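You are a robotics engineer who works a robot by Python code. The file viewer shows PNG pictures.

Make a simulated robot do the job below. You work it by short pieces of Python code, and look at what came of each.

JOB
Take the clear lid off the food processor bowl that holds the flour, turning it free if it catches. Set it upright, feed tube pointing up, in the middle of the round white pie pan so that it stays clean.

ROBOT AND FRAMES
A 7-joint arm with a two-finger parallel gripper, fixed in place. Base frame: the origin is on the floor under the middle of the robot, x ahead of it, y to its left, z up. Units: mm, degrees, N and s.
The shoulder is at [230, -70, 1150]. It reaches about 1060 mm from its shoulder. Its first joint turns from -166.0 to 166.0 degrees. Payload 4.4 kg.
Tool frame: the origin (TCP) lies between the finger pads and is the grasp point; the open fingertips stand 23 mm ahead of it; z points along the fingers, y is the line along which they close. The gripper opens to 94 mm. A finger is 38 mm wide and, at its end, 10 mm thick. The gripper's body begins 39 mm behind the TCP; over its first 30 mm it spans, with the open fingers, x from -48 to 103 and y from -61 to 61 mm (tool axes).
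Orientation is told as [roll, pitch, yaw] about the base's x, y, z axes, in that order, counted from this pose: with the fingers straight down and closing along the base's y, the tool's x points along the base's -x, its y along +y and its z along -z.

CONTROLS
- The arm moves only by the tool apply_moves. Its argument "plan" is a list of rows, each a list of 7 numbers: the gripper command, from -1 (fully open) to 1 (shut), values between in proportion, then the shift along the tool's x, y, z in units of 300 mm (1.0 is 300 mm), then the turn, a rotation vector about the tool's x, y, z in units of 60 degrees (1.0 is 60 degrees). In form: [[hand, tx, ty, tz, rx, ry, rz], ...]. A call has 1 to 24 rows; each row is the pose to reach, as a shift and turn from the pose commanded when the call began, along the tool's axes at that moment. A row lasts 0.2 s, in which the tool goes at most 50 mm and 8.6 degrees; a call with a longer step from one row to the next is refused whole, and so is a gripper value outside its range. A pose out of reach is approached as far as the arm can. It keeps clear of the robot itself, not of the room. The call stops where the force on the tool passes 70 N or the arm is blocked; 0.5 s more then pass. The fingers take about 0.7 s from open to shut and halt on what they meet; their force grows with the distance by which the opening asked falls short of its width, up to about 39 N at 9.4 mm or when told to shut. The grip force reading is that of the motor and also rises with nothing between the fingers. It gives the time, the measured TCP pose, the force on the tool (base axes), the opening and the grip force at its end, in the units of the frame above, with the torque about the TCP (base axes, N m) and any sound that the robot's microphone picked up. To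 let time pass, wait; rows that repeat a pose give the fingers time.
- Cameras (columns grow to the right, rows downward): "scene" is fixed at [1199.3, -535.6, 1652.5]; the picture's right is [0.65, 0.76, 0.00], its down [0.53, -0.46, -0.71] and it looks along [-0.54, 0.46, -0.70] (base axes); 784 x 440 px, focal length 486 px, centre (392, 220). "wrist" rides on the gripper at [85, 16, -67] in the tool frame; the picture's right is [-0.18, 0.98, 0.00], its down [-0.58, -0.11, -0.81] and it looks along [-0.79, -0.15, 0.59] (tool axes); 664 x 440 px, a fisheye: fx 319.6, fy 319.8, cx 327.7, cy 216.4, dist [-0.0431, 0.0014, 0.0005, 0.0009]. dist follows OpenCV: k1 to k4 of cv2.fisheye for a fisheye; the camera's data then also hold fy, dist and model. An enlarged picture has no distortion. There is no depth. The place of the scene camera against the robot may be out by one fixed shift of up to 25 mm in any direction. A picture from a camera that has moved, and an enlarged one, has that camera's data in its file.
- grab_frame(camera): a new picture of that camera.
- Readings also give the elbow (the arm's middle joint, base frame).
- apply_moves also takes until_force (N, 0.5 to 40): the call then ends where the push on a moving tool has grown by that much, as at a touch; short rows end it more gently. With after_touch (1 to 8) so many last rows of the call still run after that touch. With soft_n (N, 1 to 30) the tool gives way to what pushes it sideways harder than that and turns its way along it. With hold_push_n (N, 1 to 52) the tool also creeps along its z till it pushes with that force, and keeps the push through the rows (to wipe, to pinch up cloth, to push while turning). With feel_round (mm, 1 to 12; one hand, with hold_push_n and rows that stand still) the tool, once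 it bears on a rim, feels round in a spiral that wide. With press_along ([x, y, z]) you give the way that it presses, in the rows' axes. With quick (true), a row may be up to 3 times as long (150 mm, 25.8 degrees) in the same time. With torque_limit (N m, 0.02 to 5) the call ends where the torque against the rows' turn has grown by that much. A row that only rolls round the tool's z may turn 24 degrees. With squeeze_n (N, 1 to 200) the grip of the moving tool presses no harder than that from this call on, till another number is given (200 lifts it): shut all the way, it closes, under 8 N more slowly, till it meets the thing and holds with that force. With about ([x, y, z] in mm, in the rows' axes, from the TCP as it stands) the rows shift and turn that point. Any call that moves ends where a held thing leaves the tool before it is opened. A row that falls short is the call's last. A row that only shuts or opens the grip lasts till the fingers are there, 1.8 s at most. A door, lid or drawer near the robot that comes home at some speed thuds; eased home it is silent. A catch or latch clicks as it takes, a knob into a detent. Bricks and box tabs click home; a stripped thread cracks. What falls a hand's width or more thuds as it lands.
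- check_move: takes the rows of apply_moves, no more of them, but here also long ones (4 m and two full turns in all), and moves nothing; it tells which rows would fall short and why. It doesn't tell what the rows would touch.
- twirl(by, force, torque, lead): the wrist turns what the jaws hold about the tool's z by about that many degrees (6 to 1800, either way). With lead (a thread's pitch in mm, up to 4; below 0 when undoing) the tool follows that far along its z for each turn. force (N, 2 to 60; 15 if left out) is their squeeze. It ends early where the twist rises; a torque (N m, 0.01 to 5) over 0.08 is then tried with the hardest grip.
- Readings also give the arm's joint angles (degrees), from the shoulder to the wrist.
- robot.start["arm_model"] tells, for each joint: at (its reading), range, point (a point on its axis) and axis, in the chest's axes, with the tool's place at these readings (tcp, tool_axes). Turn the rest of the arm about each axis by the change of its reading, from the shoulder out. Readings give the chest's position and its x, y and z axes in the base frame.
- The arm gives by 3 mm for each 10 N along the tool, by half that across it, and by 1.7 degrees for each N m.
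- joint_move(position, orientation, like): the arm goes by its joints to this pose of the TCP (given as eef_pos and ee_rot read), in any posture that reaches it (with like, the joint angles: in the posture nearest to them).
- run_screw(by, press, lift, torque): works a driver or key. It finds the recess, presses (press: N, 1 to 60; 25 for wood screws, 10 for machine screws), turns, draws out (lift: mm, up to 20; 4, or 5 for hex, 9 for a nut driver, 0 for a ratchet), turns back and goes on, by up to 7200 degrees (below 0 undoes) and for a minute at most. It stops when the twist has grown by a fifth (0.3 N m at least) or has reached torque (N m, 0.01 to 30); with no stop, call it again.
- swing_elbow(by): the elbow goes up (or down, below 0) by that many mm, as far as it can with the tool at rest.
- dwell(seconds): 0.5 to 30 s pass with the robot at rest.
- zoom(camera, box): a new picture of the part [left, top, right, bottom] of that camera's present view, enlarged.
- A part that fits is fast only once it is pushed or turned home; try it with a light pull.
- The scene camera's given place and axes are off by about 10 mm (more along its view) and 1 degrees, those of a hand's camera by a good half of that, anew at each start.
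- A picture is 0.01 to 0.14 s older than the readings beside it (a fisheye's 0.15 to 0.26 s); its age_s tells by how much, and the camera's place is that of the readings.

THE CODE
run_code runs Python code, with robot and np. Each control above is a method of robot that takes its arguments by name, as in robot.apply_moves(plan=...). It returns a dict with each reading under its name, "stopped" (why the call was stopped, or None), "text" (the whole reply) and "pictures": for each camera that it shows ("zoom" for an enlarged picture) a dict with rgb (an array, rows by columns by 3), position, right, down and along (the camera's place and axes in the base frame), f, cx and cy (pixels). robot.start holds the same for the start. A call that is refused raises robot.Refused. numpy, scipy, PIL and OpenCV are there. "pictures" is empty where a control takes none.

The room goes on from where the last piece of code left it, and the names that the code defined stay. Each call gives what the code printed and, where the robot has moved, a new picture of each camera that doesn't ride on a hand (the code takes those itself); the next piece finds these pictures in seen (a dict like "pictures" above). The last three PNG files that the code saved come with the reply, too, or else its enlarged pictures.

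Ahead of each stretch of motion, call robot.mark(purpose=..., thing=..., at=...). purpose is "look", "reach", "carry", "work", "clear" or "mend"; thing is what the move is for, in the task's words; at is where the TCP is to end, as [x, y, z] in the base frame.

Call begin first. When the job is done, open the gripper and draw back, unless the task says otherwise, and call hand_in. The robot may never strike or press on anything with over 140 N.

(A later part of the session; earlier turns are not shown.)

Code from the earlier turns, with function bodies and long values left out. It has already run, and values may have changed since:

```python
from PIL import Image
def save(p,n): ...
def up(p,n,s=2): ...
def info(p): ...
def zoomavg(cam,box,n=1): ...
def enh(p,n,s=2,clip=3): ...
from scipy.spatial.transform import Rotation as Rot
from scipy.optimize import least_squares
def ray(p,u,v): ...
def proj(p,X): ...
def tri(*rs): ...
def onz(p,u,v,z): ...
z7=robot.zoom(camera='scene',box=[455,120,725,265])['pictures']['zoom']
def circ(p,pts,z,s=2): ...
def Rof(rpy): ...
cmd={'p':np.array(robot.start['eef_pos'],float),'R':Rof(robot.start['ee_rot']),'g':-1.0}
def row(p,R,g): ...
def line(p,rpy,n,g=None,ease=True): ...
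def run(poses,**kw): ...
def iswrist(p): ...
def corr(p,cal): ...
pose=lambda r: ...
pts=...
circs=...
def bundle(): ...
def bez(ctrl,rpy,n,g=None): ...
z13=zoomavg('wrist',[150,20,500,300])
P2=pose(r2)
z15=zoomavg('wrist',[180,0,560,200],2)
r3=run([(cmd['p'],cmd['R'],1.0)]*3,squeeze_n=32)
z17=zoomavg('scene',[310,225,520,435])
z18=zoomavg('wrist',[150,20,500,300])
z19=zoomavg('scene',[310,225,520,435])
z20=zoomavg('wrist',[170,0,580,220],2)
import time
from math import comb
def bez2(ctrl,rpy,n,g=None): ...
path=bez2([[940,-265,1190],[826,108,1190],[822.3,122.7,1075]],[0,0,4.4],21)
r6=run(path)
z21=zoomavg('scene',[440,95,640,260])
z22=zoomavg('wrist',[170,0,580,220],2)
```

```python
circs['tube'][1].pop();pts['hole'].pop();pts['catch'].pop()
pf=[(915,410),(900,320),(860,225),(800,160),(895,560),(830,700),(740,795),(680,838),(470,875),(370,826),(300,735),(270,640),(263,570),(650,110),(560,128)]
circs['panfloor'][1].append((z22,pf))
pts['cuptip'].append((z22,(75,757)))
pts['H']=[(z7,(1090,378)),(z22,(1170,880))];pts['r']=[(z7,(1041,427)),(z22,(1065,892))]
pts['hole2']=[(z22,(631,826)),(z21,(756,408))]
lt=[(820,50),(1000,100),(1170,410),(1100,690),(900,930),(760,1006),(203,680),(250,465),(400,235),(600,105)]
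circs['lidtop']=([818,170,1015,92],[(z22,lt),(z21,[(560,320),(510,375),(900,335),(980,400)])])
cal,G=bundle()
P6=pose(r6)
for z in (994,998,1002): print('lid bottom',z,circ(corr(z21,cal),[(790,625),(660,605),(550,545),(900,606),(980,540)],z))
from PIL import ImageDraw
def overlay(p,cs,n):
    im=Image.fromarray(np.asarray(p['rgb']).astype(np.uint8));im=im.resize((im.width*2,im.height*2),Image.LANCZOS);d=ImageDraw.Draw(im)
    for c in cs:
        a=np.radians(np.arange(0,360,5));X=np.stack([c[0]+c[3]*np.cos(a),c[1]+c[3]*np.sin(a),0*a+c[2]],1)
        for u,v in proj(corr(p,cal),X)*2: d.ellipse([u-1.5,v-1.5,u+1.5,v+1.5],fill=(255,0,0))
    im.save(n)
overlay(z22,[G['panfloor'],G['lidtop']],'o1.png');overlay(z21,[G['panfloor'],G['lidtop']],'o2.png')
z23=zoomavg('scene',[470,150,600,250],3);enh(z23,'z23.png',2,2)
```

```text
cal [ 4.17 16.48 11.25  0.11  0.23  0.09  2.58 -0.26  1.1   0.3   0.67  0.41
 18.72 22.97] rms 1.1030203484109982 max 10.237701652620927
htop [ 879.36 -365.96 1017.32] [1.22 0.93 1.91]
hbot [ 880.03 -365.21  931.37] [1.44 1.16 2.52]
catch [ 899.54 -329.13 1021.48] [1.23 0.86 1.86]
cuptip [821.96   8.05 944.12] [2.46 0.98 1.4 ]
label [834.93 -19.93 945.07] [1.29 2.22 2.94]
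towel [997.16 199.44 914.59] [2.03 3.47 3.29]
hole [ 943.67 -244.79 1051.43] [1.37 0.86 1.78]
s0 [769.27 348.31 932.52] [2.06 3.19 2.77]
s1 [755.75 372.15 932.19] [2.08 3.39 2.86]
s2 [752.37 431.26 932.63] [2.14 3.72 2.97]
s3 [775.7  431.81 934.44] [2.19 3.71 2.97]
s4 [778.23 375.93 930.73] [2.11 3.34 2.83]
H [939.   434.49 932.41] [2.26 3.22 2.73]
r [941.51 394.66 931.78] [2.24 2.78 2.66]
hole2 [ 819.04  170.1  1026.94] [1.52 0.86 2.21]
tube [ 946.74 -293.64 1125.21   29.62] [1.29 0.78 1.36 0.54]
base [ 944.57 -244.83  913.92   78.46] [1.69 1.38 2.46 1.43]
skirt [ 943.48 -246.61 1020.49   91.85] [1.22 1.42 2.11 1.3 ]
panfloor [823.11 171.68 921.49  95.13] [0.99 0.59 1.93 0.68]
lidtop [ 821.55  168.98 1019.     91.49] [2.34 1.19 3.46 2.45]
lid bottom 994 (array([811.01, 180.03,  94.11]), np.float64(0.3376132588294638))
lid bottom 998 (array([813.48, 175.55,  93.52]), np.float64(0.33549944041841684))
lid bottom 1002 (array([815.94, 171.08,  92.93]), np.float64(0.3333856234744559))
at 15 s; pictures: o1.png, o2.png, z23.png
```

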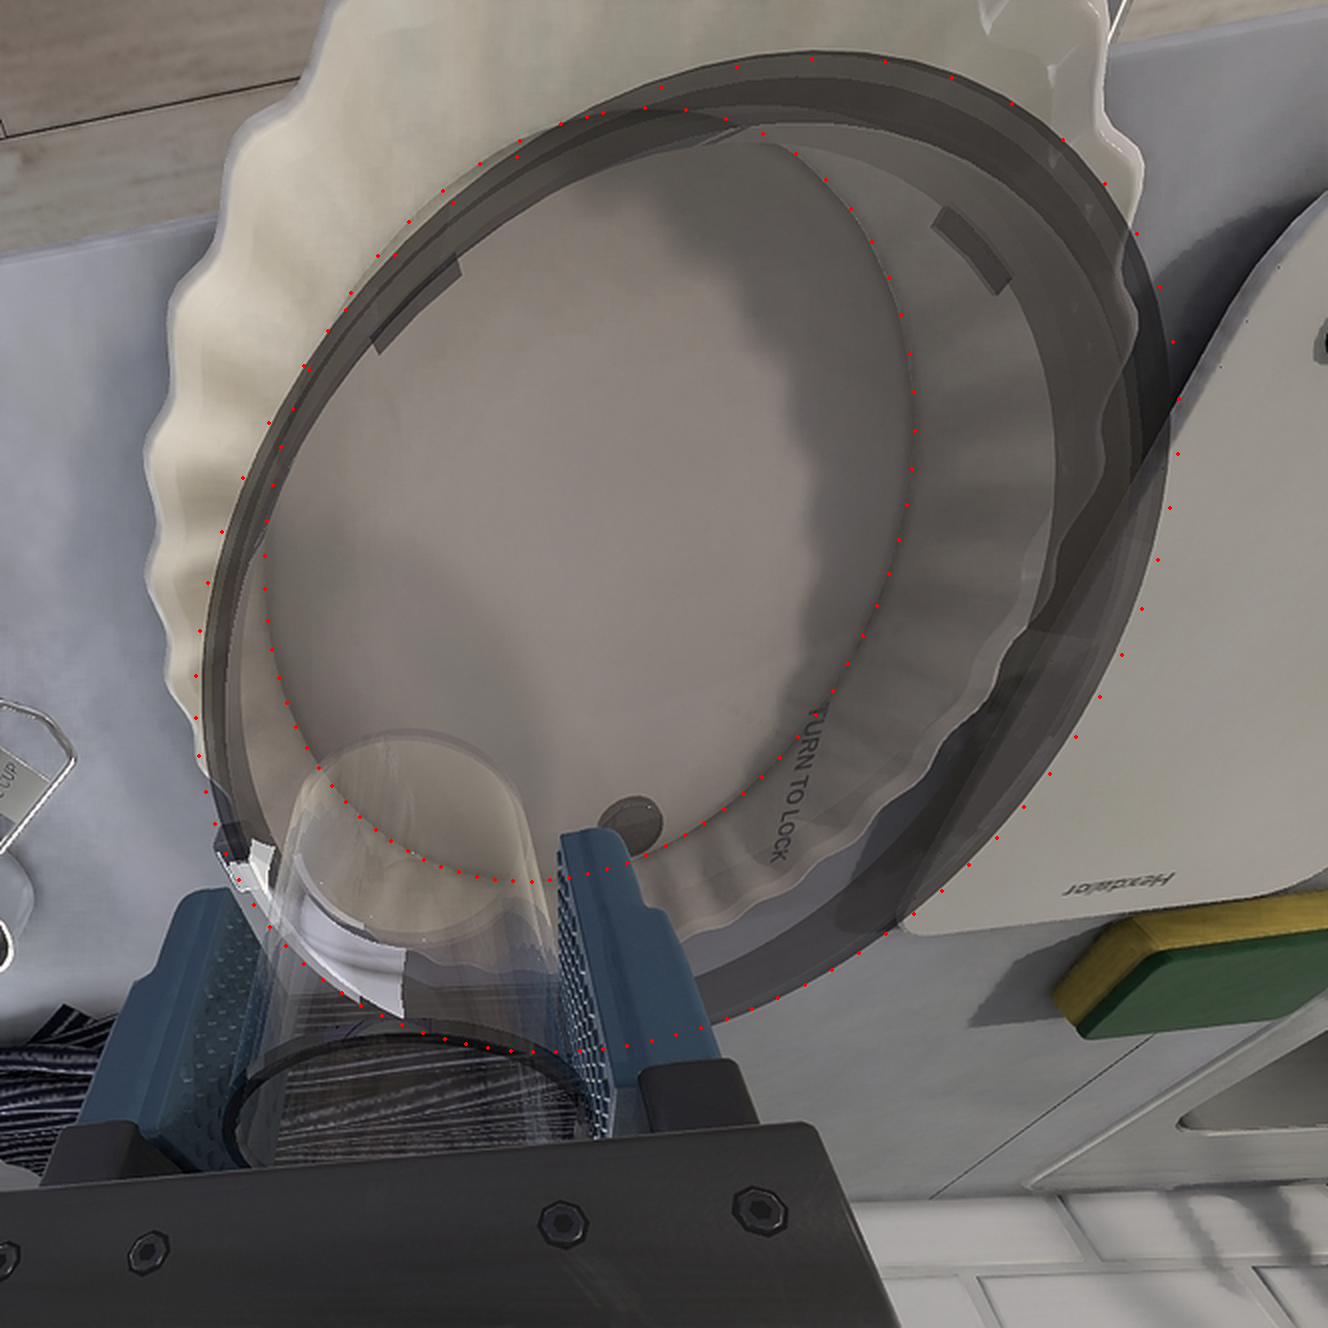

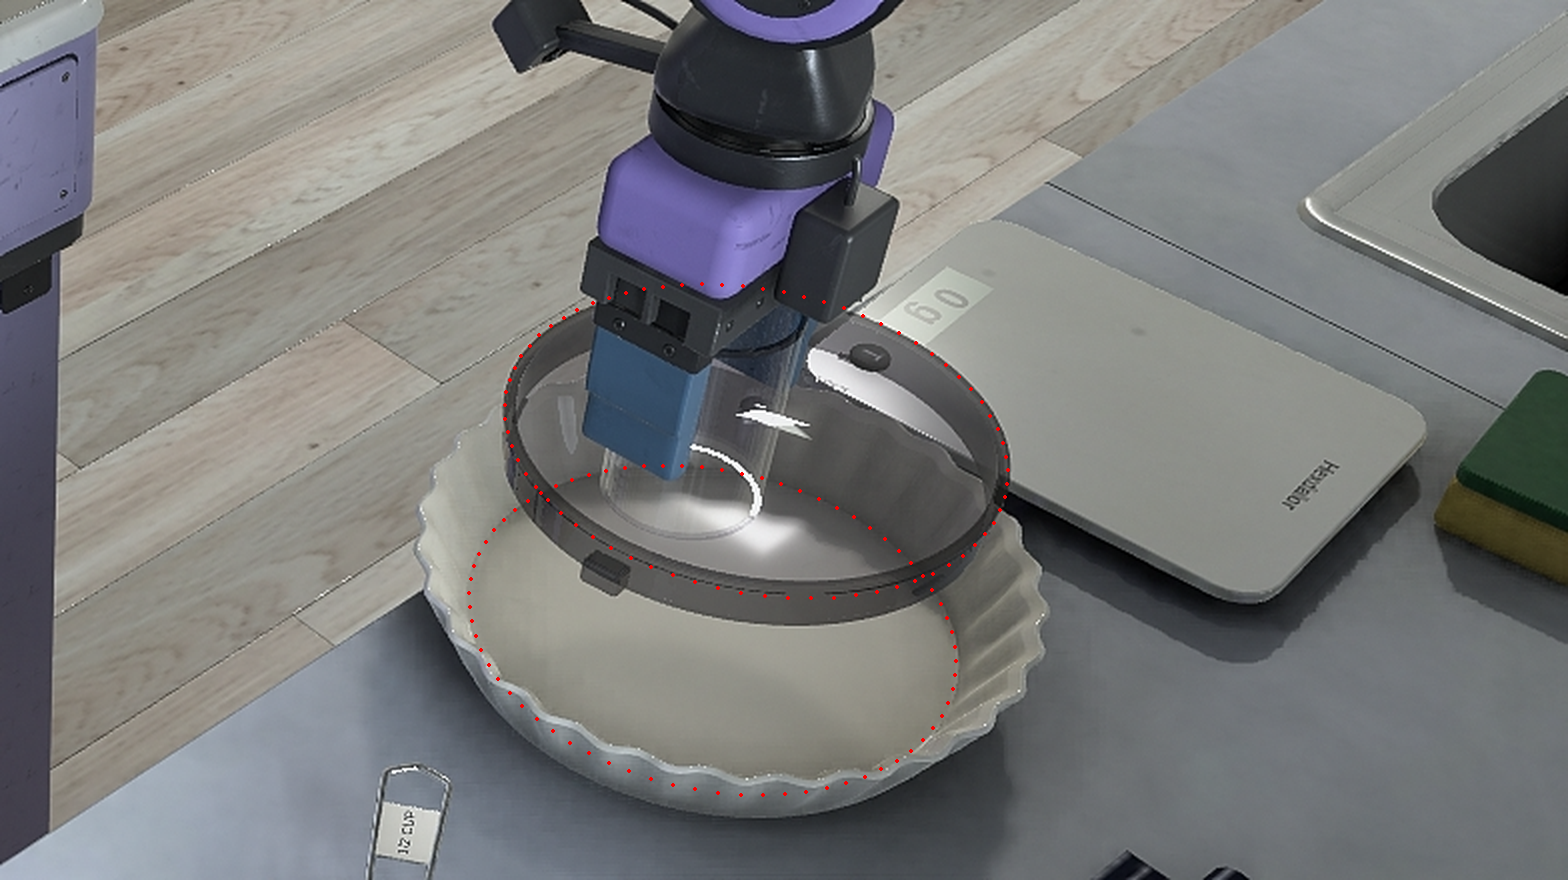

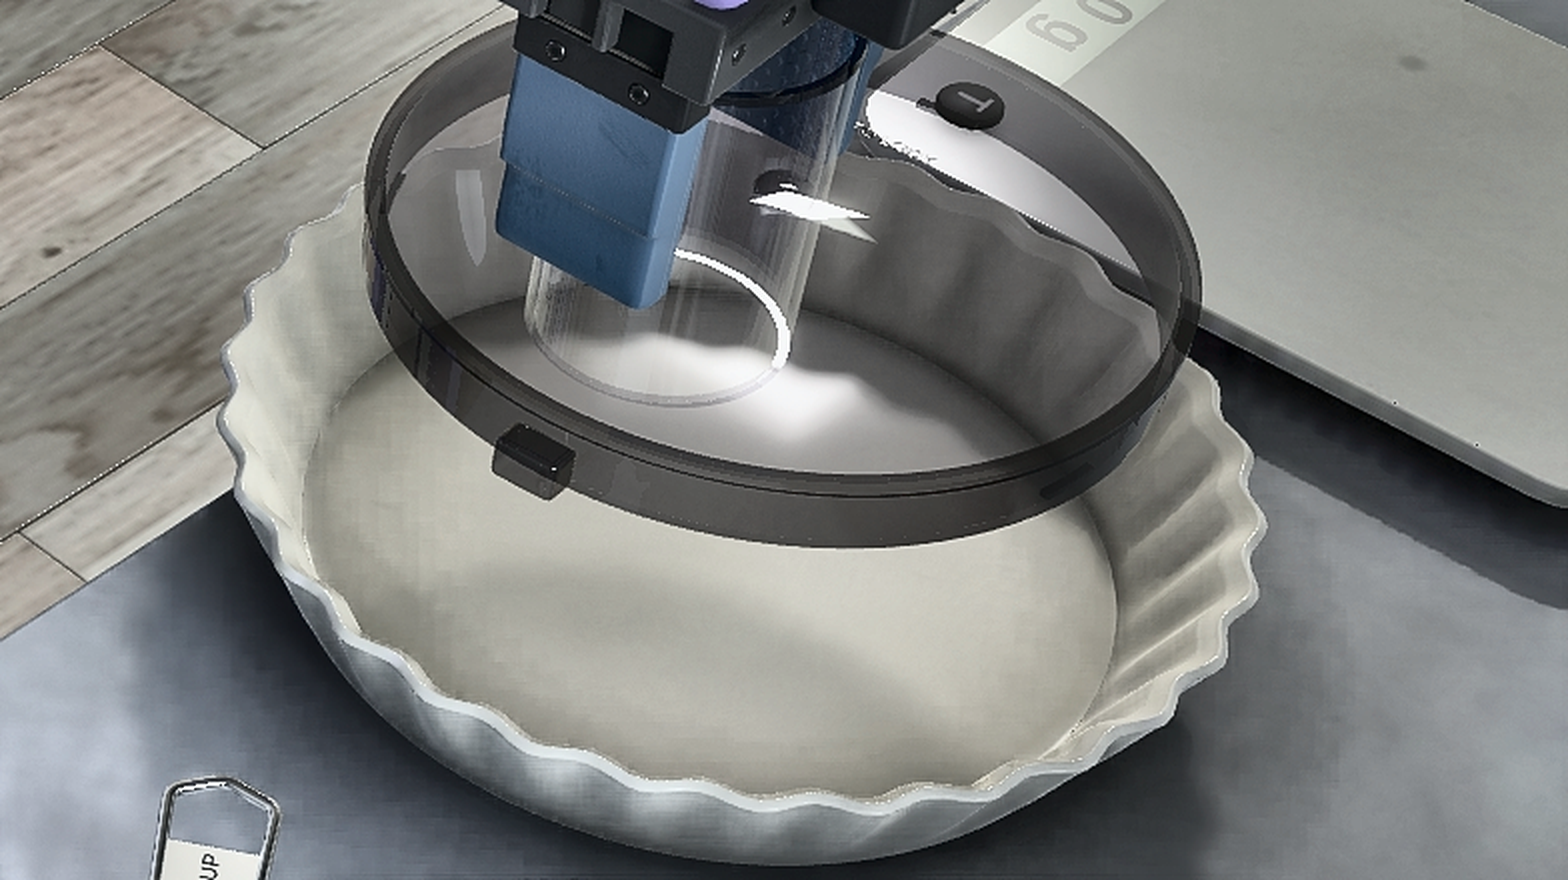

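```python
pts['cuptip'][-1]=(z22,(45,714))
pts['hole2']=[(z22,(631,826)),(z23,(780,188))]
circs['panfloor'][1].append((z23,[(302,510),(318,440),(370,368),(480,308),(850,327),(980,390),(1090,505),(1117,600),(1100,680)]))
circs['lidtop'][1].append((z23,[(450,52),(385,125),(1000,60),(1120,140),(1185,225)]))
cal,G=bundle()
lb=[(840,548),(700,531),(600,497),(470,427),(400,362),(1000,528),(1100,480),(1170,405)]
for z in (998,1000,1002,1004): print('lid bottom',z,circ(corr(z23,cal),lb,z))
c23=corr(z23,cal);c22=corr(z22,cal)
print('tab outer top corner -x',tri(ray(c23,496/2,442/2),ray(c22,214/2,845/2)))
print('tab outer top corner +x',tri(ray(c23,556/2,468/2),ray(c22,238/2,892/2)))
for z in (1000,1002,1004,1008,1012):
    print(z,'tab bottom',onz(c23,493/2,473/2,z),onz(c23,550/2,500/2,z),'top',onz(c23,496/2,442/2,z),onz(c23,556/2,468/2,z))
for z in (915,918,921): print(z,circ(c22,pf,z))
for z in (1015,1018,1021): print(z,circ(c22,lt,z))
```

```text
cal [ 4.4  16.76 11.76  0.13  0.2   0.1   2.52 -0.18  1.11  0.34  0.7   0.36
 18.73 22.97] rms 0.5587943150905889 max 2.84492262576019
htop [ 879.23 -365.85 1017.27] [1.19 0.88 1.86]
hbot [ 879.83 -365.09  931.35] [1.4  1.1  2.42]
catch [ 899.39 -329.   1021.38] [1.2  0.82 1.82]
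cuptip [815.99   6.77 945.26] [1.01 0.99 1.42]
label [834.52 -19.88 944.81] [1.25 2.14 2.84]
towel [996.6  199.76 914.08] [1.9  3.29 3.16]
hole [ 943.46 -244.71 1051.36] [1.34 0.85 1.75]
s0 [768.57 348.77 931.96] [1.94 3.04 2.68]
s1 [755.03 372.62 931.62] [1.96 3.24 2.78]
s2 [751.61 431.8  932.02] [2.02 3.55 2.87]
s3 [774.95 432.36 933.81] [2.05 3.53 2.87]
s4 [777.52 376.42 930.14] [1.99 3.18 2.74]
H [938.51 434.41 932.29] [2.09 3.   2.59]
r [941.04 394.57 931.69] [2.08 2.6  2.52]
hole2 [ 818.56  169.89 1027.45] [1.43 0.83 2.09]
tube [ 946.61 -293.53 1125.14   29.6 ] [1.27 0.77 1.34 0.54]
base [ 944.27 -244.72  913.55   78.33] [1.64 1.35 2.45 1.4 ]
skirt [ 943.28 -246.49 1020.12   91.69] [1.19 1.4  2.11 1.27]
panfloor [822.9  171.65 921.23  95.21] [0.96 0.58 1.89 0.66]
lidtop [ 821.82  169.07 1018.37   91.88] [1.63 0.95 2.45 1.65]
lid bottom 998 (array([814.5 , 178.72,  94.45]), np.float64(0.5769848122008199))
lid bottom 1000 (array([815.73, 176.47,  94.15]), np.float64(0.5751655762268655))
lid bottom 1002 (array([816.96, 174.22,  93.85]), np.float64(0.573346342480562))
lid bottom 1004 (array([818.19, 171.97,  93.55]), np.float64(0.5715271071399854))
tab outer top corner -x (array([ 823.2 ,   71.96, 1011.94]), [np.float64(0.45561443468147556), np.float64(0.455614434681635)])
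tab outer top corner +x (array([ 837.48,   73.64, 1013.23]), [np.float64(0.018139371769130934), np.float64(0.01813937176902858)])
1000 tab bottom [ 821.72   74.94 1000.  ] [ 835.42   77.63 1000.  ] top [ 815.57   83.24 1000.  ] [ 829.64   86.65 1000.  ]
1002 tab bottom [ 822.93   73.01 1002.  ] [ 836.59   75.69 1002.  ] top [ 816.8    81.29 1002.  ] [ 830.82   84.69 1002.  ]
1004 tab bottom [ 824.14   71.08 1004.  ] [ 837.76   73.76 1004.  ] top [ 818.03   79.33 1004.  ] [ 832.01   82.72 1004.  ]
1008 tab bottom [ 826.56   67.23 1008.  ] [ 840.09   69.88 1008.  ] top [ 820.49   75.43 1008.  ] [ 834.38   78.79 1008.  ]
1012 tab bottom [ 828.99   63.37 1012.  ] [ 842.43   66.01 1012.  ] top [ 822.96   71.52 1012.  ] [ 836.76   74.86 1012.  ]
915 (array([825.64, 172.76,  97.93]), np.float64(1.2081772011487004))
918 (array([824.46, 172.24,  96.64]), np.float64(1.1923487705947906))
921 (array([823.29, 171.73,  95.36]), np.float64(1.1765203393626251))
1015 (array([824.31, 170.3 ,  94.46]), np.float64(1.652607606108404))
1018 (array([822.25, 169.43,  92.26]), np.float64(1.6141715021196887))
1021 (array([820.19, 168.57,  90.07]), np.float64(1.575735396070911))
at 15 s; pictures: none, as the robot has not moved
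```

```python
def circ3(p,uvs,r,c0):
    rs=[ray(p,u/2,v/2) for u,v in uvs]
    def f(x):
        n=np.array([x[3],x[4],1.]);n/=np.linalg.norm(n)
        return [np.linalg.norm(o+d*((x[:3]-o)@n)/(d@n)-x[:3])-r for o,d in rs]
    s=least_squares(f,[*c0,0,0],x_scale=[1,1,1,.01,.01]);return s.x[:3],np.degrees(s.x[3:]),s.fun
print(circ3(c22,pf,95.5,G['panfloor'][:3]))
print(circ3(c22,lt,92,G['lidtop'][:3]))
P=np.array([onz(c22,u/2,v/2,921)[:2] for u,v in pf]);print(np.linalg.norm(P-[823.29,171.73],axis=1))
lbi=[(1056,450),(1040,340),(1040,570),(1015,270),(930,190),(850,152)]
z24=zoomavg('wrist',[170,0,580,220],4);enh(z24,'z24.png',2,4)
```

```text
(array([823.79, 171.27, 921.08]), array([ 0.95, -0.65]), array([-0.09, -0.44, -0.06,  0.05,  0.1 ,  0.84, -0.68, -0.09,  0.17,
        0.19, -0.18, -0.24,  0.16,  0.26, -0.01]))
(array([ 821.08,  168.77, 1013.56]), array([-1.87, -3.46]), array([ 0.29,  0.24, -0.01, -0.52,  0.7 , -0.39,  0.29, -0.41,  0.14,
       -0.34]))
[95.46 94.96 95.18 95.18 95.83 96.53 94.71 95.04 94.98 95.4  95.43 95.48
 95.87 95.3  95.06]
at 15 s; pictures: z24.png
```

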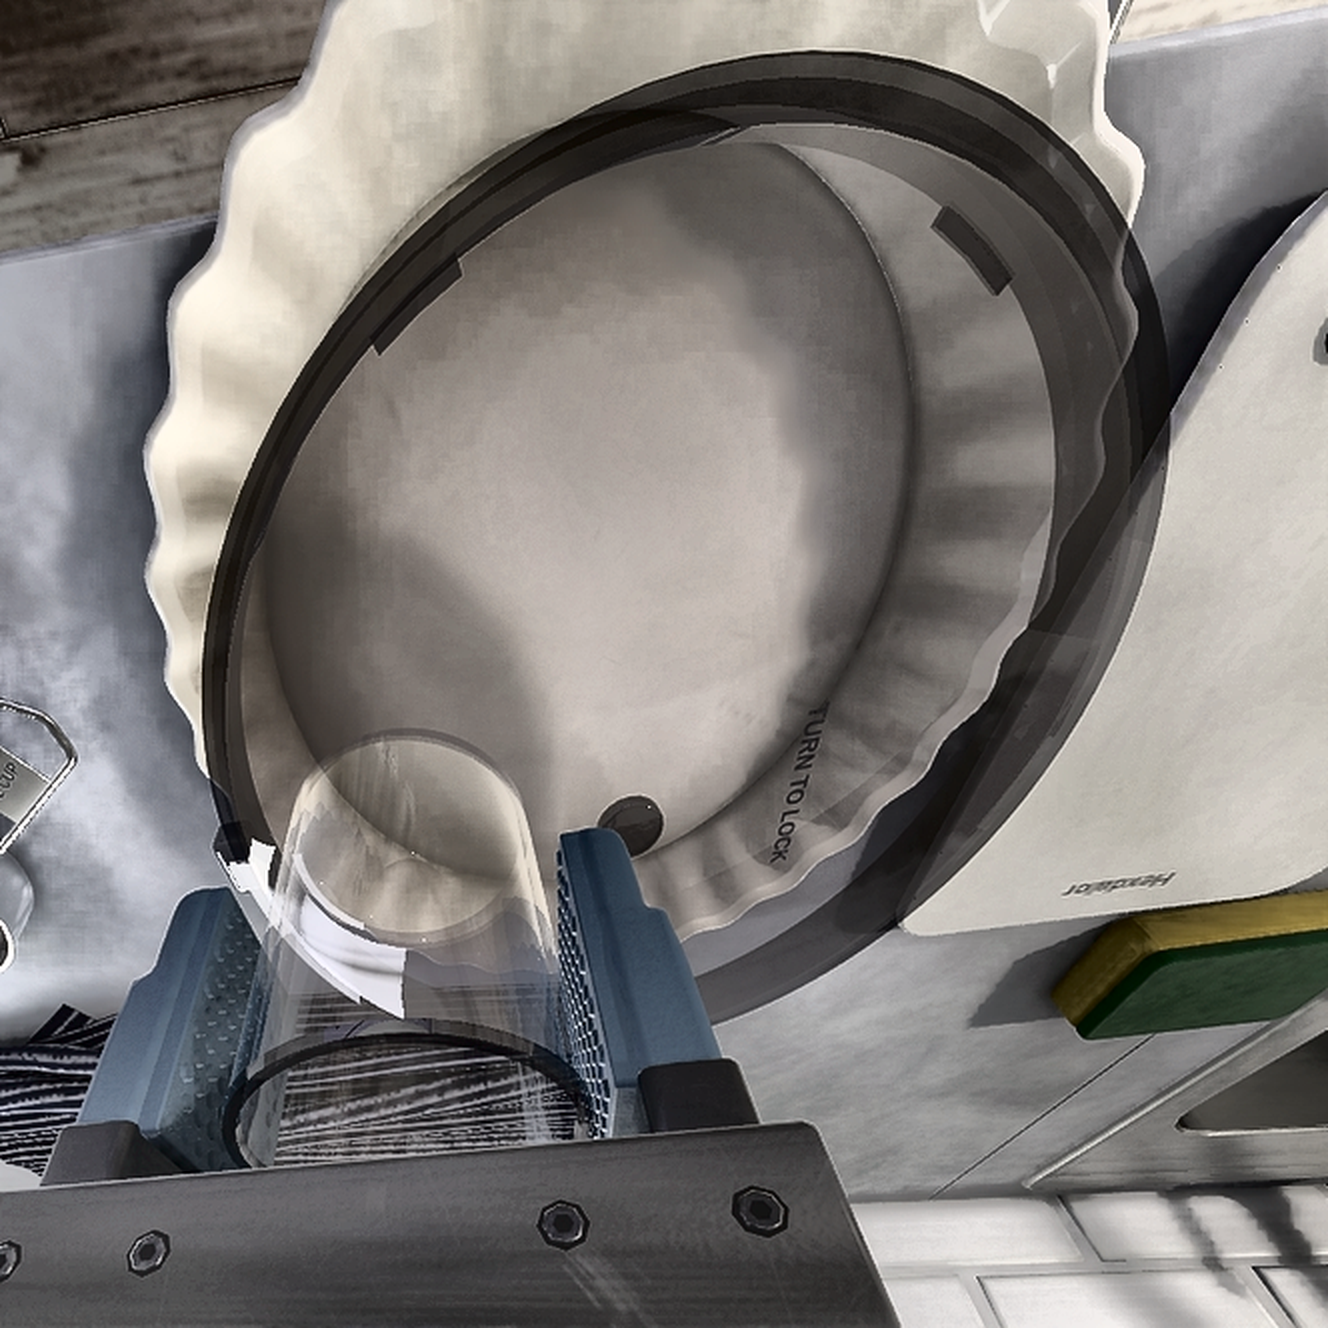

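```python
robot.mark(purpose='carry',thing='clear lid',at=[824,125,994])
r7=run(bez2([[824.8,125.3,1045],[824.8,125.3,1008]],[0,0,4.4],7))
time.sleep(0.5)
z25=zoomavg('scene',[470,150,600,250],3);enh(z25,'z25.png',2,2)
z26=zoomavg('wrist',[170,0,580,220],3);enh(z26,'z26.png',2,2);info(z26)
```

```text
t: 17.1
eef_pos: [822.4, 124.0, 1009.4]
ee_rot: [-0.1, 0.0, 4.3]
contact_force: [0.6, 0.2, -2.1]
wrist_torque: [-0.06, 0.0, -0.02]
opening: 59.3
finger_force: 30.9
joint angles: [-12.7, 39.8, 7.6, 101.4, -8.0, 39.2, 20.5]
elbow: [550.5, 7.7, 1480.3]
joints allow a turn about the tool's z of: [210.0, -230.0]
chest position: [232.4, -0.6, 1148.9]
chest axes: [[1.0, 0.0, -0.0016], [0.0, 1.0, -0.0001], [0.0016, 0.0001, 1.0]]
{'position': array([ 736.1,  133.8, 1076.7]), 'right': array([ 0.11,  0.99, -0.  ]), 'down': array([ 0.59, -0.06,  0.81]), 'along': array([ 0.8 , -0.09, -0.59]), 'f': 309.2, 'cx': 213.3, 'cy': 522.6, 'age_s': 0.21, 'rgb': (664, 664, 3)}
at 17 s; pictures: scene, z25.png, z26.png
```

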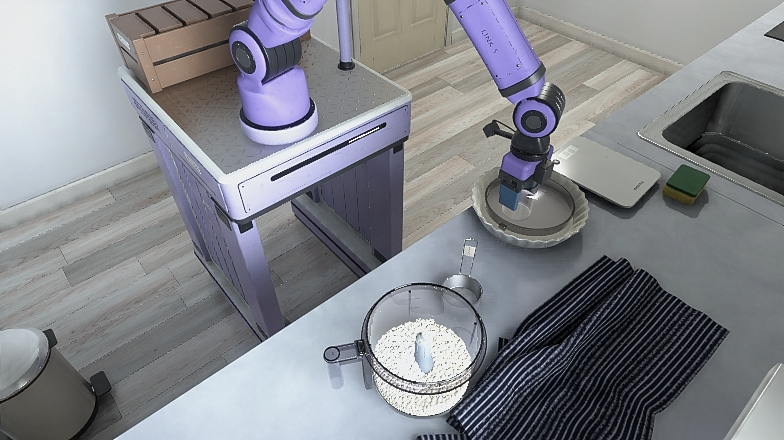

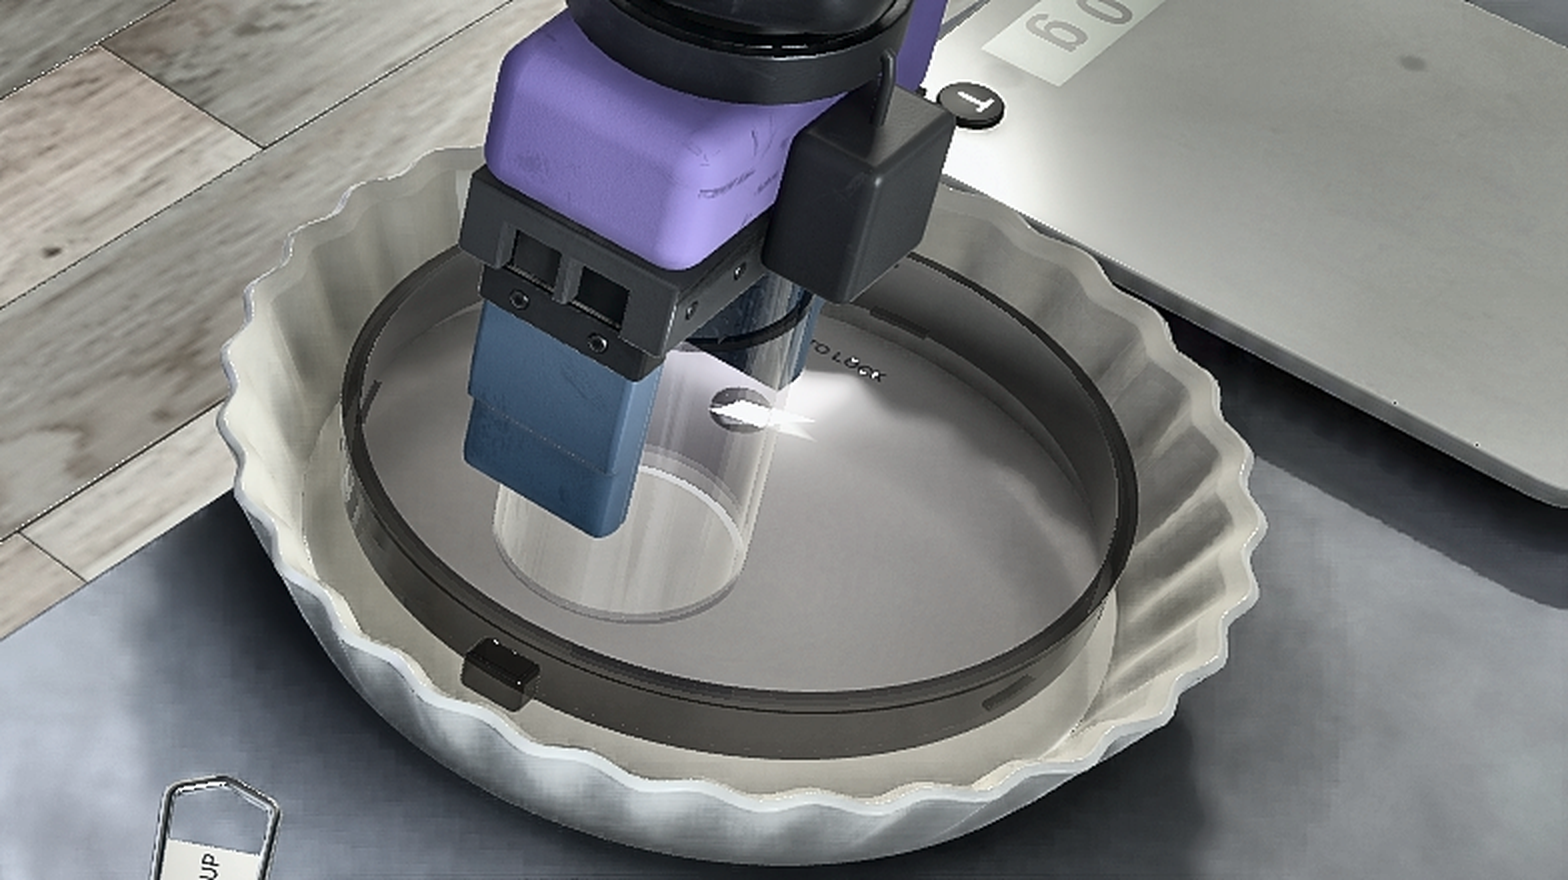

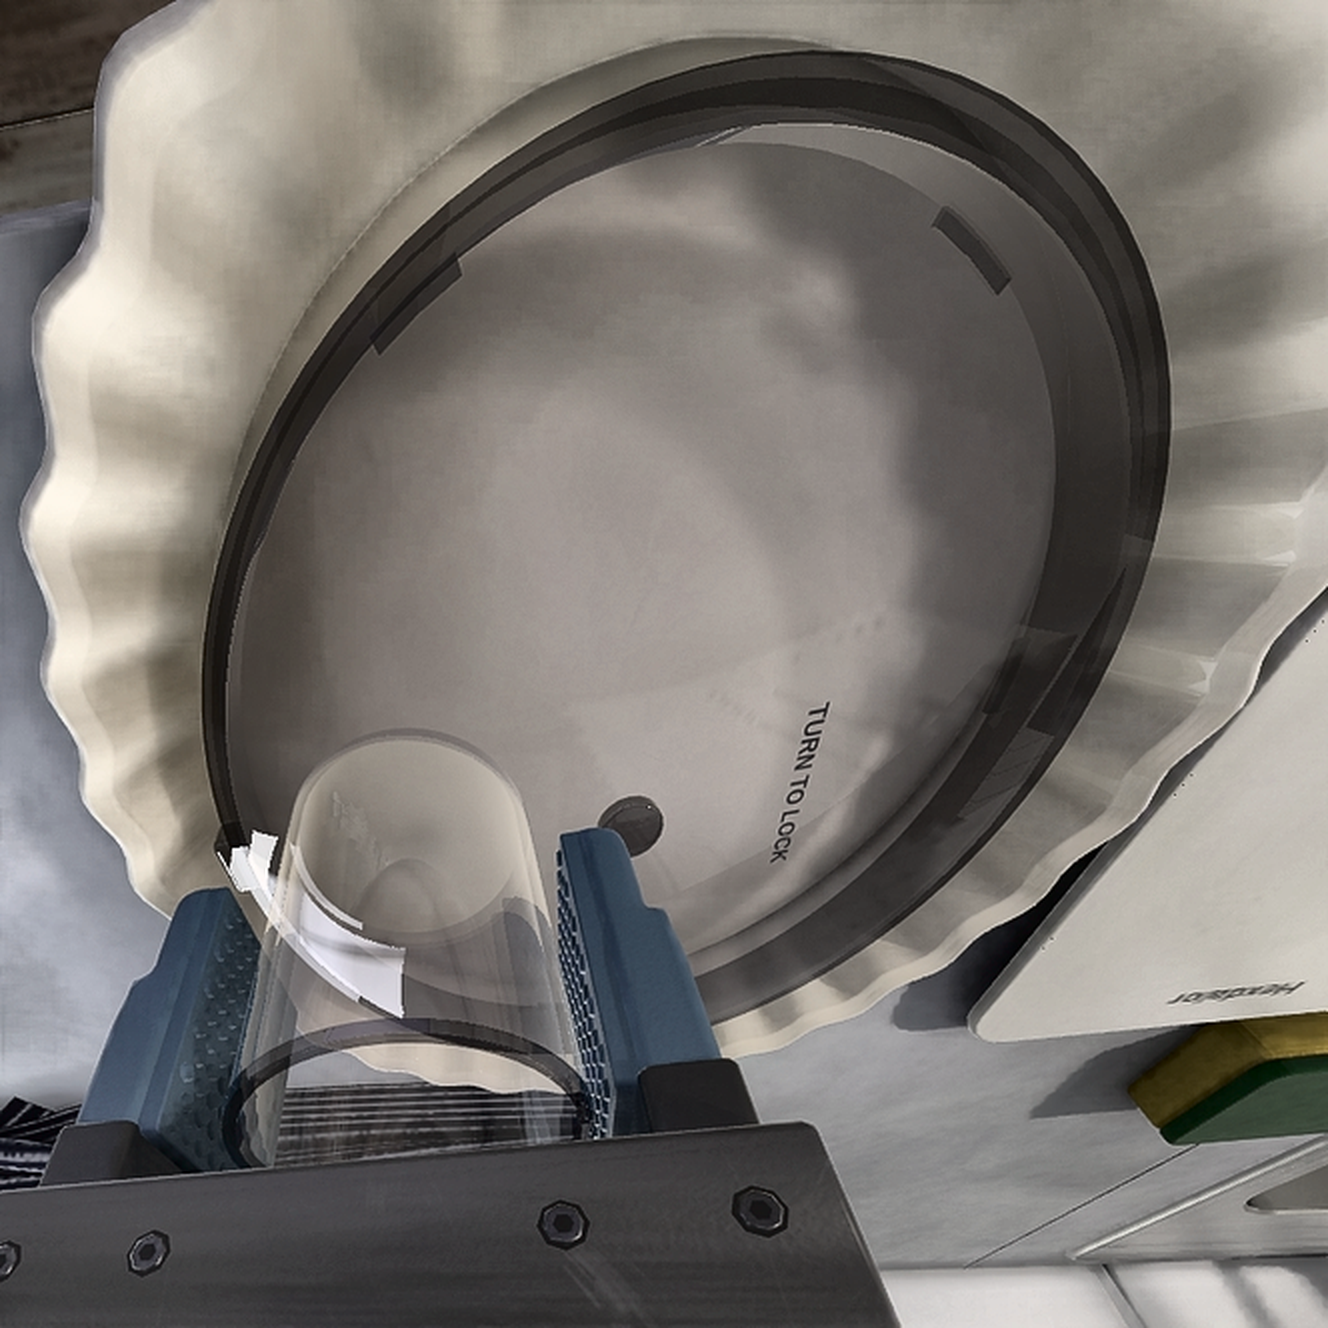

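```python
c26=corr(z26,cal);c25=corr(z25,cal)
pf2=[(740,37),(600,62),(500,111),(400,189),(300,320),(245,445),(860,57),(940,107),(1075,430),(980,720),(900,820),(800,902),(700,948)]
for z in (915,918,921,924): print('pan',z,circ(c26,pf2,z))
lbi=[(1056,450),(1040,340),(1040,570),(930,192),(850,155),(760,142),(600,170),(500,228),(330,405),(290,470)]
for z in (934,937,940): print('lid inner bottom',z,circ(c26,lbi,z))
lb2=[(800,759),(650,740),(560,713),(430,638),(370,570),(950,740),(1050,692)]
for z in (934,937,940): print('lid outer bottom scene',z,circ(c25,lb2,z))
print('hole',tri(ray(c26,631/2,826/2),ray(c25,741/2,410/2)))
```

```text
pan 915 (array([823.5, 174.1,  96.7]), np.float64(2.568571583987051))
pan 918 (array([821.89, 173.4 ,  94.89]), np.float64(2.5206775155585177))
pan 921 (array([820.28, 172.69,  93.09]), np.float64(2.472783441918807))
pan 924 (array([818.67, 171.98,  91.29]), np.float64(2.4248893780782623))
lid inner bottom 934 (array([819.09, 172.01,  83.36]), np.float64(0.3599219685199415))
lid inner bottom 937 (array([817.36, 171.25,  81.6 ]), np.float64(0.35231213145982565))
lid inner bottom 940 (array([815.63, 170.49,  79.83]), np.float64(0.3447022940760718))
lid outer bottom scene 934 (array([817.  , 180.09,  95.92]), np.float64(0.7716515733026057))
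lid outer bottom scene 937 (array([818.67, 177.02,  95.51]), np.float64(0.7683365189880931))
lid outer bottom scene 940 (array([820.33, 173.95,  95.1 ]), np.float64(0.7650214647941738))
hole (array([820.83, 173.96, 959.47]), [np.float64(1.1678572879670561), np.float64(1.1678572879670102)])
at 17 s; pictures: none, as the robot has not moved
```

```python
robot.mark(purpose='carry',thing='clear lid',at=[824,125,992])
Rg=Rof([0,0,4.4])
path=[(np.array([824.8+1.2*min(1,i/2),125.3+0.7*min(1,i/2),1008-3*i]),Rg,1.0) for i in range(1,9)]
r8=run(path,until_force=3)
z27=zoomavg('scene',[470,150,600,250],3);enh(z27,'z27.png',2,2)
z28=zoomavg('wrist',[170,0,580,220],3);enh(z28,'z28.png',2,2);info(z28)
```

```text
t: 18.9
eef_pos: [824.5, 123.9, 995.9]
ee_rot: [-0.1, 0.0, 4.3]
contact_force: [-1.3, -0.3, -2.1]
wrist_torque: [-0.07, -0.03, 0.03]
opening: 58.5
finger_force: 28.8
joint angles: [-12.9, 41.2, 7.4, 101.3, -8.1, 38.1, 20.6]
elbow: [558.1, 11.3, 1473.8]
joints allow a turn about the tool's z of: [210.0, -230.0]
chest position: [232.4, -0.6, 1148.9]
chest axes: [[1.0, 0.0, -0.0016], [0.0, 1.0, -0.0001], [0.0016, 0.0001, 1.0]]
stopped in row 7: the force on the tool changed by as much as was asked; the commanded pose now lies on the row's line, as far along as the tool got
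{'position': array([ 737.7,  134.4, 1063.7]), 'right': array([ 0.11,  0.99, -0.  ]), 'down': array([ 0.59, -0.06,  0.81]), 'along': array([ 0.8 , -0.09, -0.59]), 'f': 309.2, 'cx': 213.3, 'cy': 522.6, 'age_s': 0.197, 'rgb': (664, 664, 3)}
at 19 s; pictures: scene, z27.png, z28.png
```

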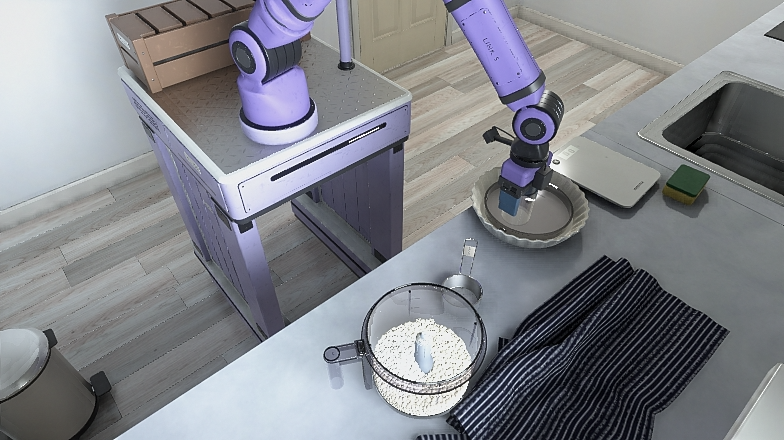

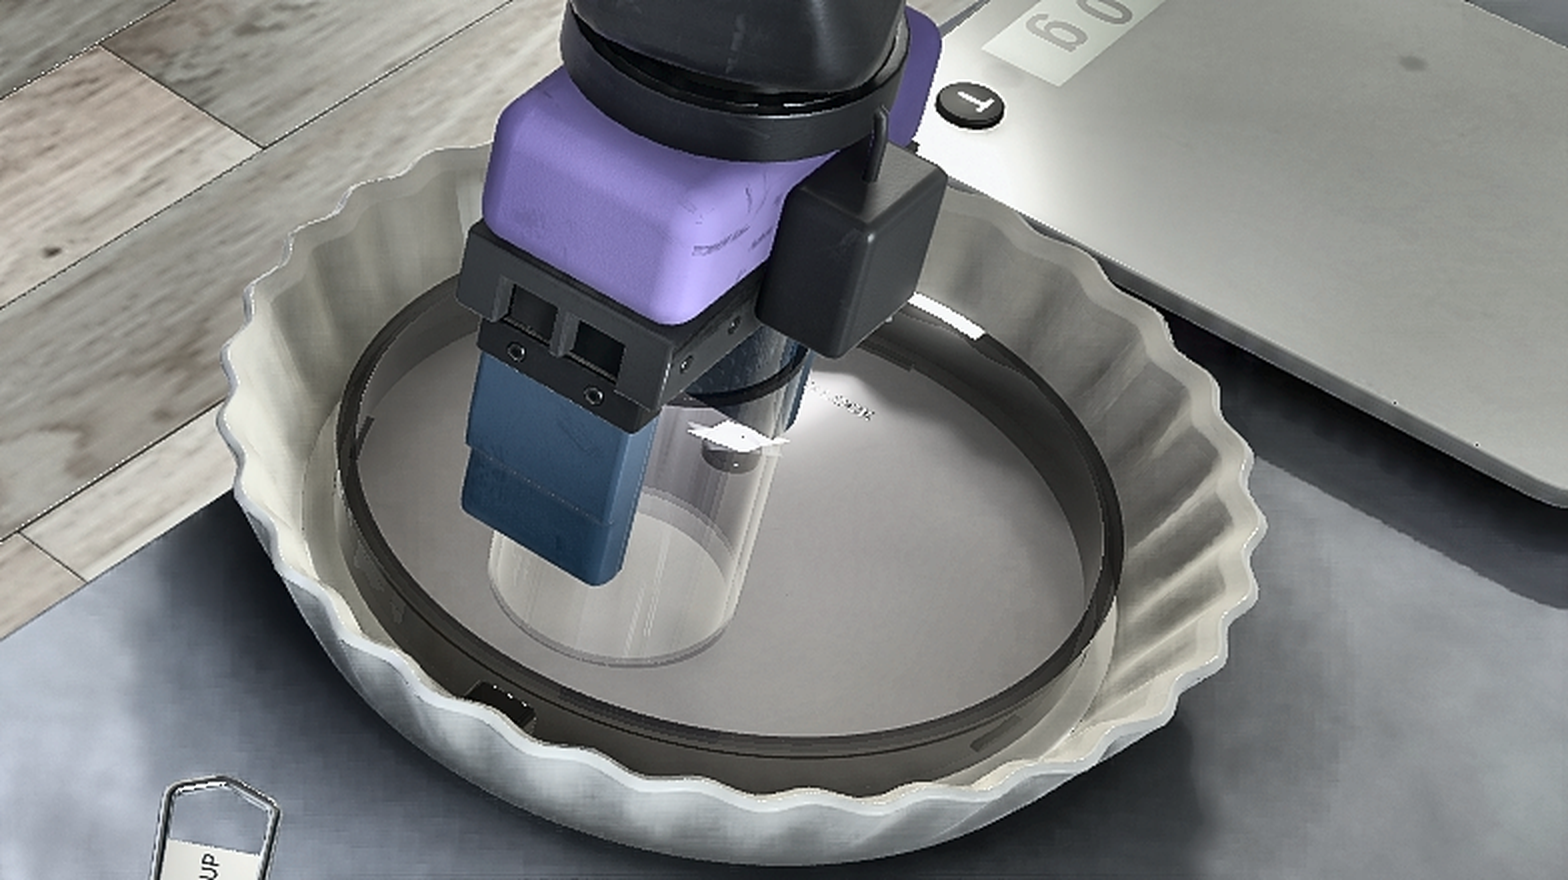

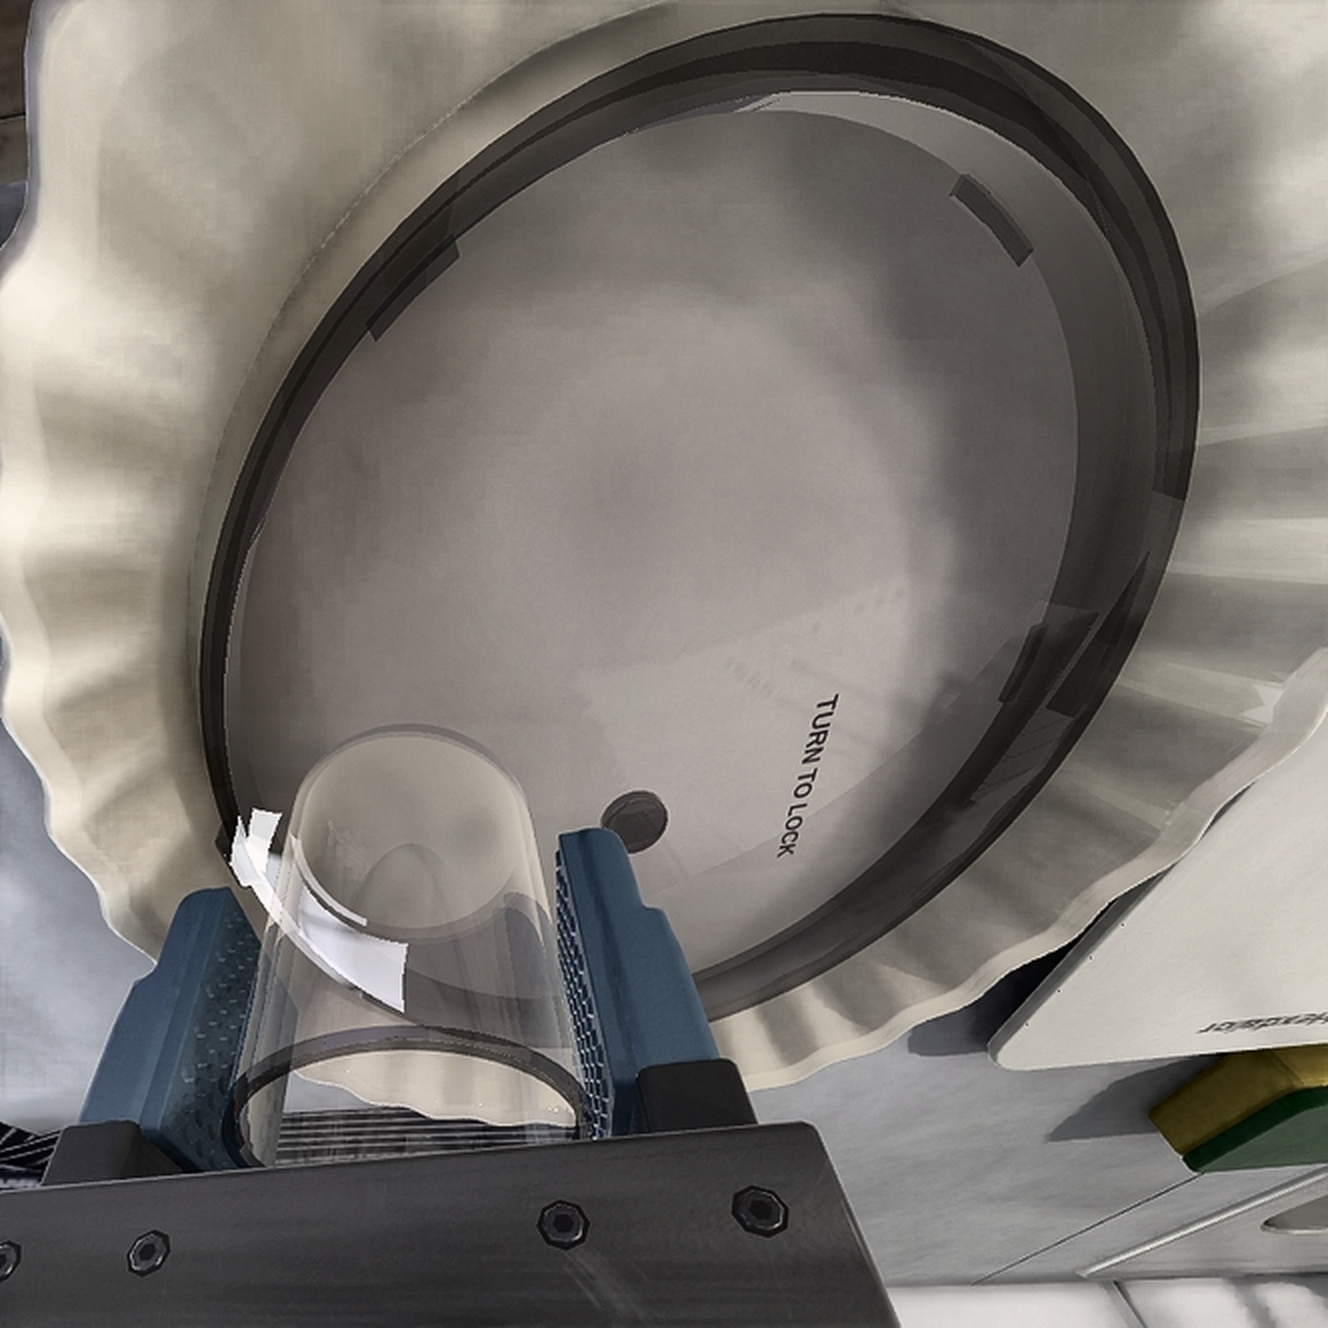

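```python
c28=corr(z28,cal);c27=corr(z27,cal)
F=[((378,355),(375,341),939),((462,275),(459,257),939),((930,226),(949,193),938),((948,206),(966,173),941),((1014,277),(1035,247),941),((997,295),(1019,266),938),((631,826),(635,820),960),((820,708),(829,700),957),((778,858),(786,852),957),((214,845),(216,840),946),((410,729),(412,724),956),((420,1033),(420,1038),1032)]
P7=pose(r7)
def rigid(c,F,c0):
    X=np.array([onz(c,a[0]/2,a[1]/2,z) for a,b,z in F]);B=np.array([b for a,b,z in F])/2
    s=least_squares(lambda x:(proj(c,Rot.from_rotvec(x[3:],degrees=True).apply(X-c0)+c0+x[:3])-B).ravel(),np.zeros(6));return s.x,np.abs(s.fun).max()
print('slip at touch',rigid(c26,F,P7[0]))
F0=[((949,587),(970,592),1051),((1212,420),(1233,430),1048),((1160,628),(1176,636),1048),((640,865),(650,884),1125),((400,582),(407,585),1030),((408,678),(412,684),1037),((650,758),(660,766),1047),((367,615),(373,619),1030)]
print('at grip',rigid(corr(z13,cal),F0,P2[0]))
s15=[(1258,360),(1200,160),(1100,50),(1020,5),(710,5),(560,75),(186,680),(1230,570),(1100,830),(950,970),(640,1095)]
s28=[(850,13),(1040,65),(1199,380),(1130,660),(900,925),(760,1003),(199,680),(250,440),(400,220),(600,83)]
print(circ3(corr(z15,cal),s15,92,np.array([943,-245,1040.])))
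print(circ3(c26,lt,92,np.array([821,172,950.])))
print(circ3(c28,s28,92,np.array([821,172,940.])))
pf3=[(640,5),(520,60),(400,155),(300,277),(230,415),(195,560),(1000,60),(1060,130),(1105,220)]
for z in (918,921): print(circ(c28,pf3,z))
```

```text
slip at touch (array([-0.03,  0.34, -0.04,  0.43,  1.17,  0.74]), np.float64(0.8139171945210535))
at grip (array([-0.55,  1.12,  2.48,  0.49, -0.15, -0.06]), np.float64(3.047702627156923))
(array([ 946.29, -247.48, 1037.33]), array([-2.34, -0.44]), array([-0.12,  0.2 ,  0.28,  0.35, -0.08, -0.41,  0.11, -0.75,  0.56,
       -0.1 , -0.06]))
(array([822.5 , 171.88, 945.51]), array([-1.89, -3.5 ]), array([ 0.29,  0.24, -0.01, -0.52,  0.7 , -0.39,  0.29, -0.41,  0.14,
       -0.34]))
(array([822.59, 173.76, 935.82]), array([-0.19, -1.23]), array([ 0.18,  0.21, -0.19,  0.06, -0.01,  0.  , -0.07,  0.14,  0.1 ,
       -0.45]))
(array([820.89, 171.87,  94.31]), np.float64(0.07841779063762999))
(array([819.18, 171.14,  92.35]), np.float64(0.07679412316286971))
at 19 s; pictures: none, as the robot has not moved
```

```python
robot.mark(purpose='carry',thing='clear lid',at=[824,124,994])
r9=run([(cmd['p']+[0,0,-2.0],cmd['R'],1.0)])
if r9['contact_force'][2]>-1.2 or r9['eef_pos'][2]<995.0:
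    robot.mark(purpose='clear',thing='clear lid',at=[790,115,1160])
    r10=run([(cmd['p'],cmd['R'],-0.75)])
    z29=zoomavg('wrist',[170,0,580,220],3);enh(z29,'z29.png',2,2)
    z30=zoomavg('scene',[470,150,600,250],3);enh(z30,'z30.png',2,2)
```

```text
t: 19.5
eef_pos: [823.8, 125.8, 994.0]
ee_rot: [0.0, 0.1, 4.1]
contact_force: [-1.0, 0.5, -0.7]
wrist_torque: [-0.03, -0.01, -0.05]
opening: 58.5
finger_force: 28.3
joint angles: [-12.7, 41.3, 7.6, 101.3, -8.0, 37.9, 20.4]
elbow: [561.1, 10.2, 1471.5]
joints allow a turn about the tool's z of: [210.0, -230.0]
chest position: [232.4, -0.6, 1149.0]
chest axes: [[1.0, 0.0, -0.0015], [0.0, 1.0, -0.0001], [0.0015, 0.0001, 1.0]]
t: 20.0
eef_pos: [823.4, 125.7, 993.9]
ee_rot: [0.0, 0.2, 4.1]
contact_force: [-0.8, 0.9, -0.6]
mean force: [-0.17, 0.18, -0.81]
wrist_torque: [-0.01, 0.0, 0.0]
opening: 81.8
finger_force: 0.2
joint angles: [-12.6, 41.3, 7.6, 101.3, -7.9, 38.0, 20.4]
elbow: [561.1, 10.2, 1471.5]
joints allow a turn about the tool's z of: [210.0, -230.0]
chest position: [232.3, -0.6, 1149.0]
chest axes: [[1.0, 0.0, -0.0015], [0.0, 1.0, -0.0001], [0.0015, 0.0001, 1.0]]
at 20 s; pictures: scene, z29.png, z30.png
```

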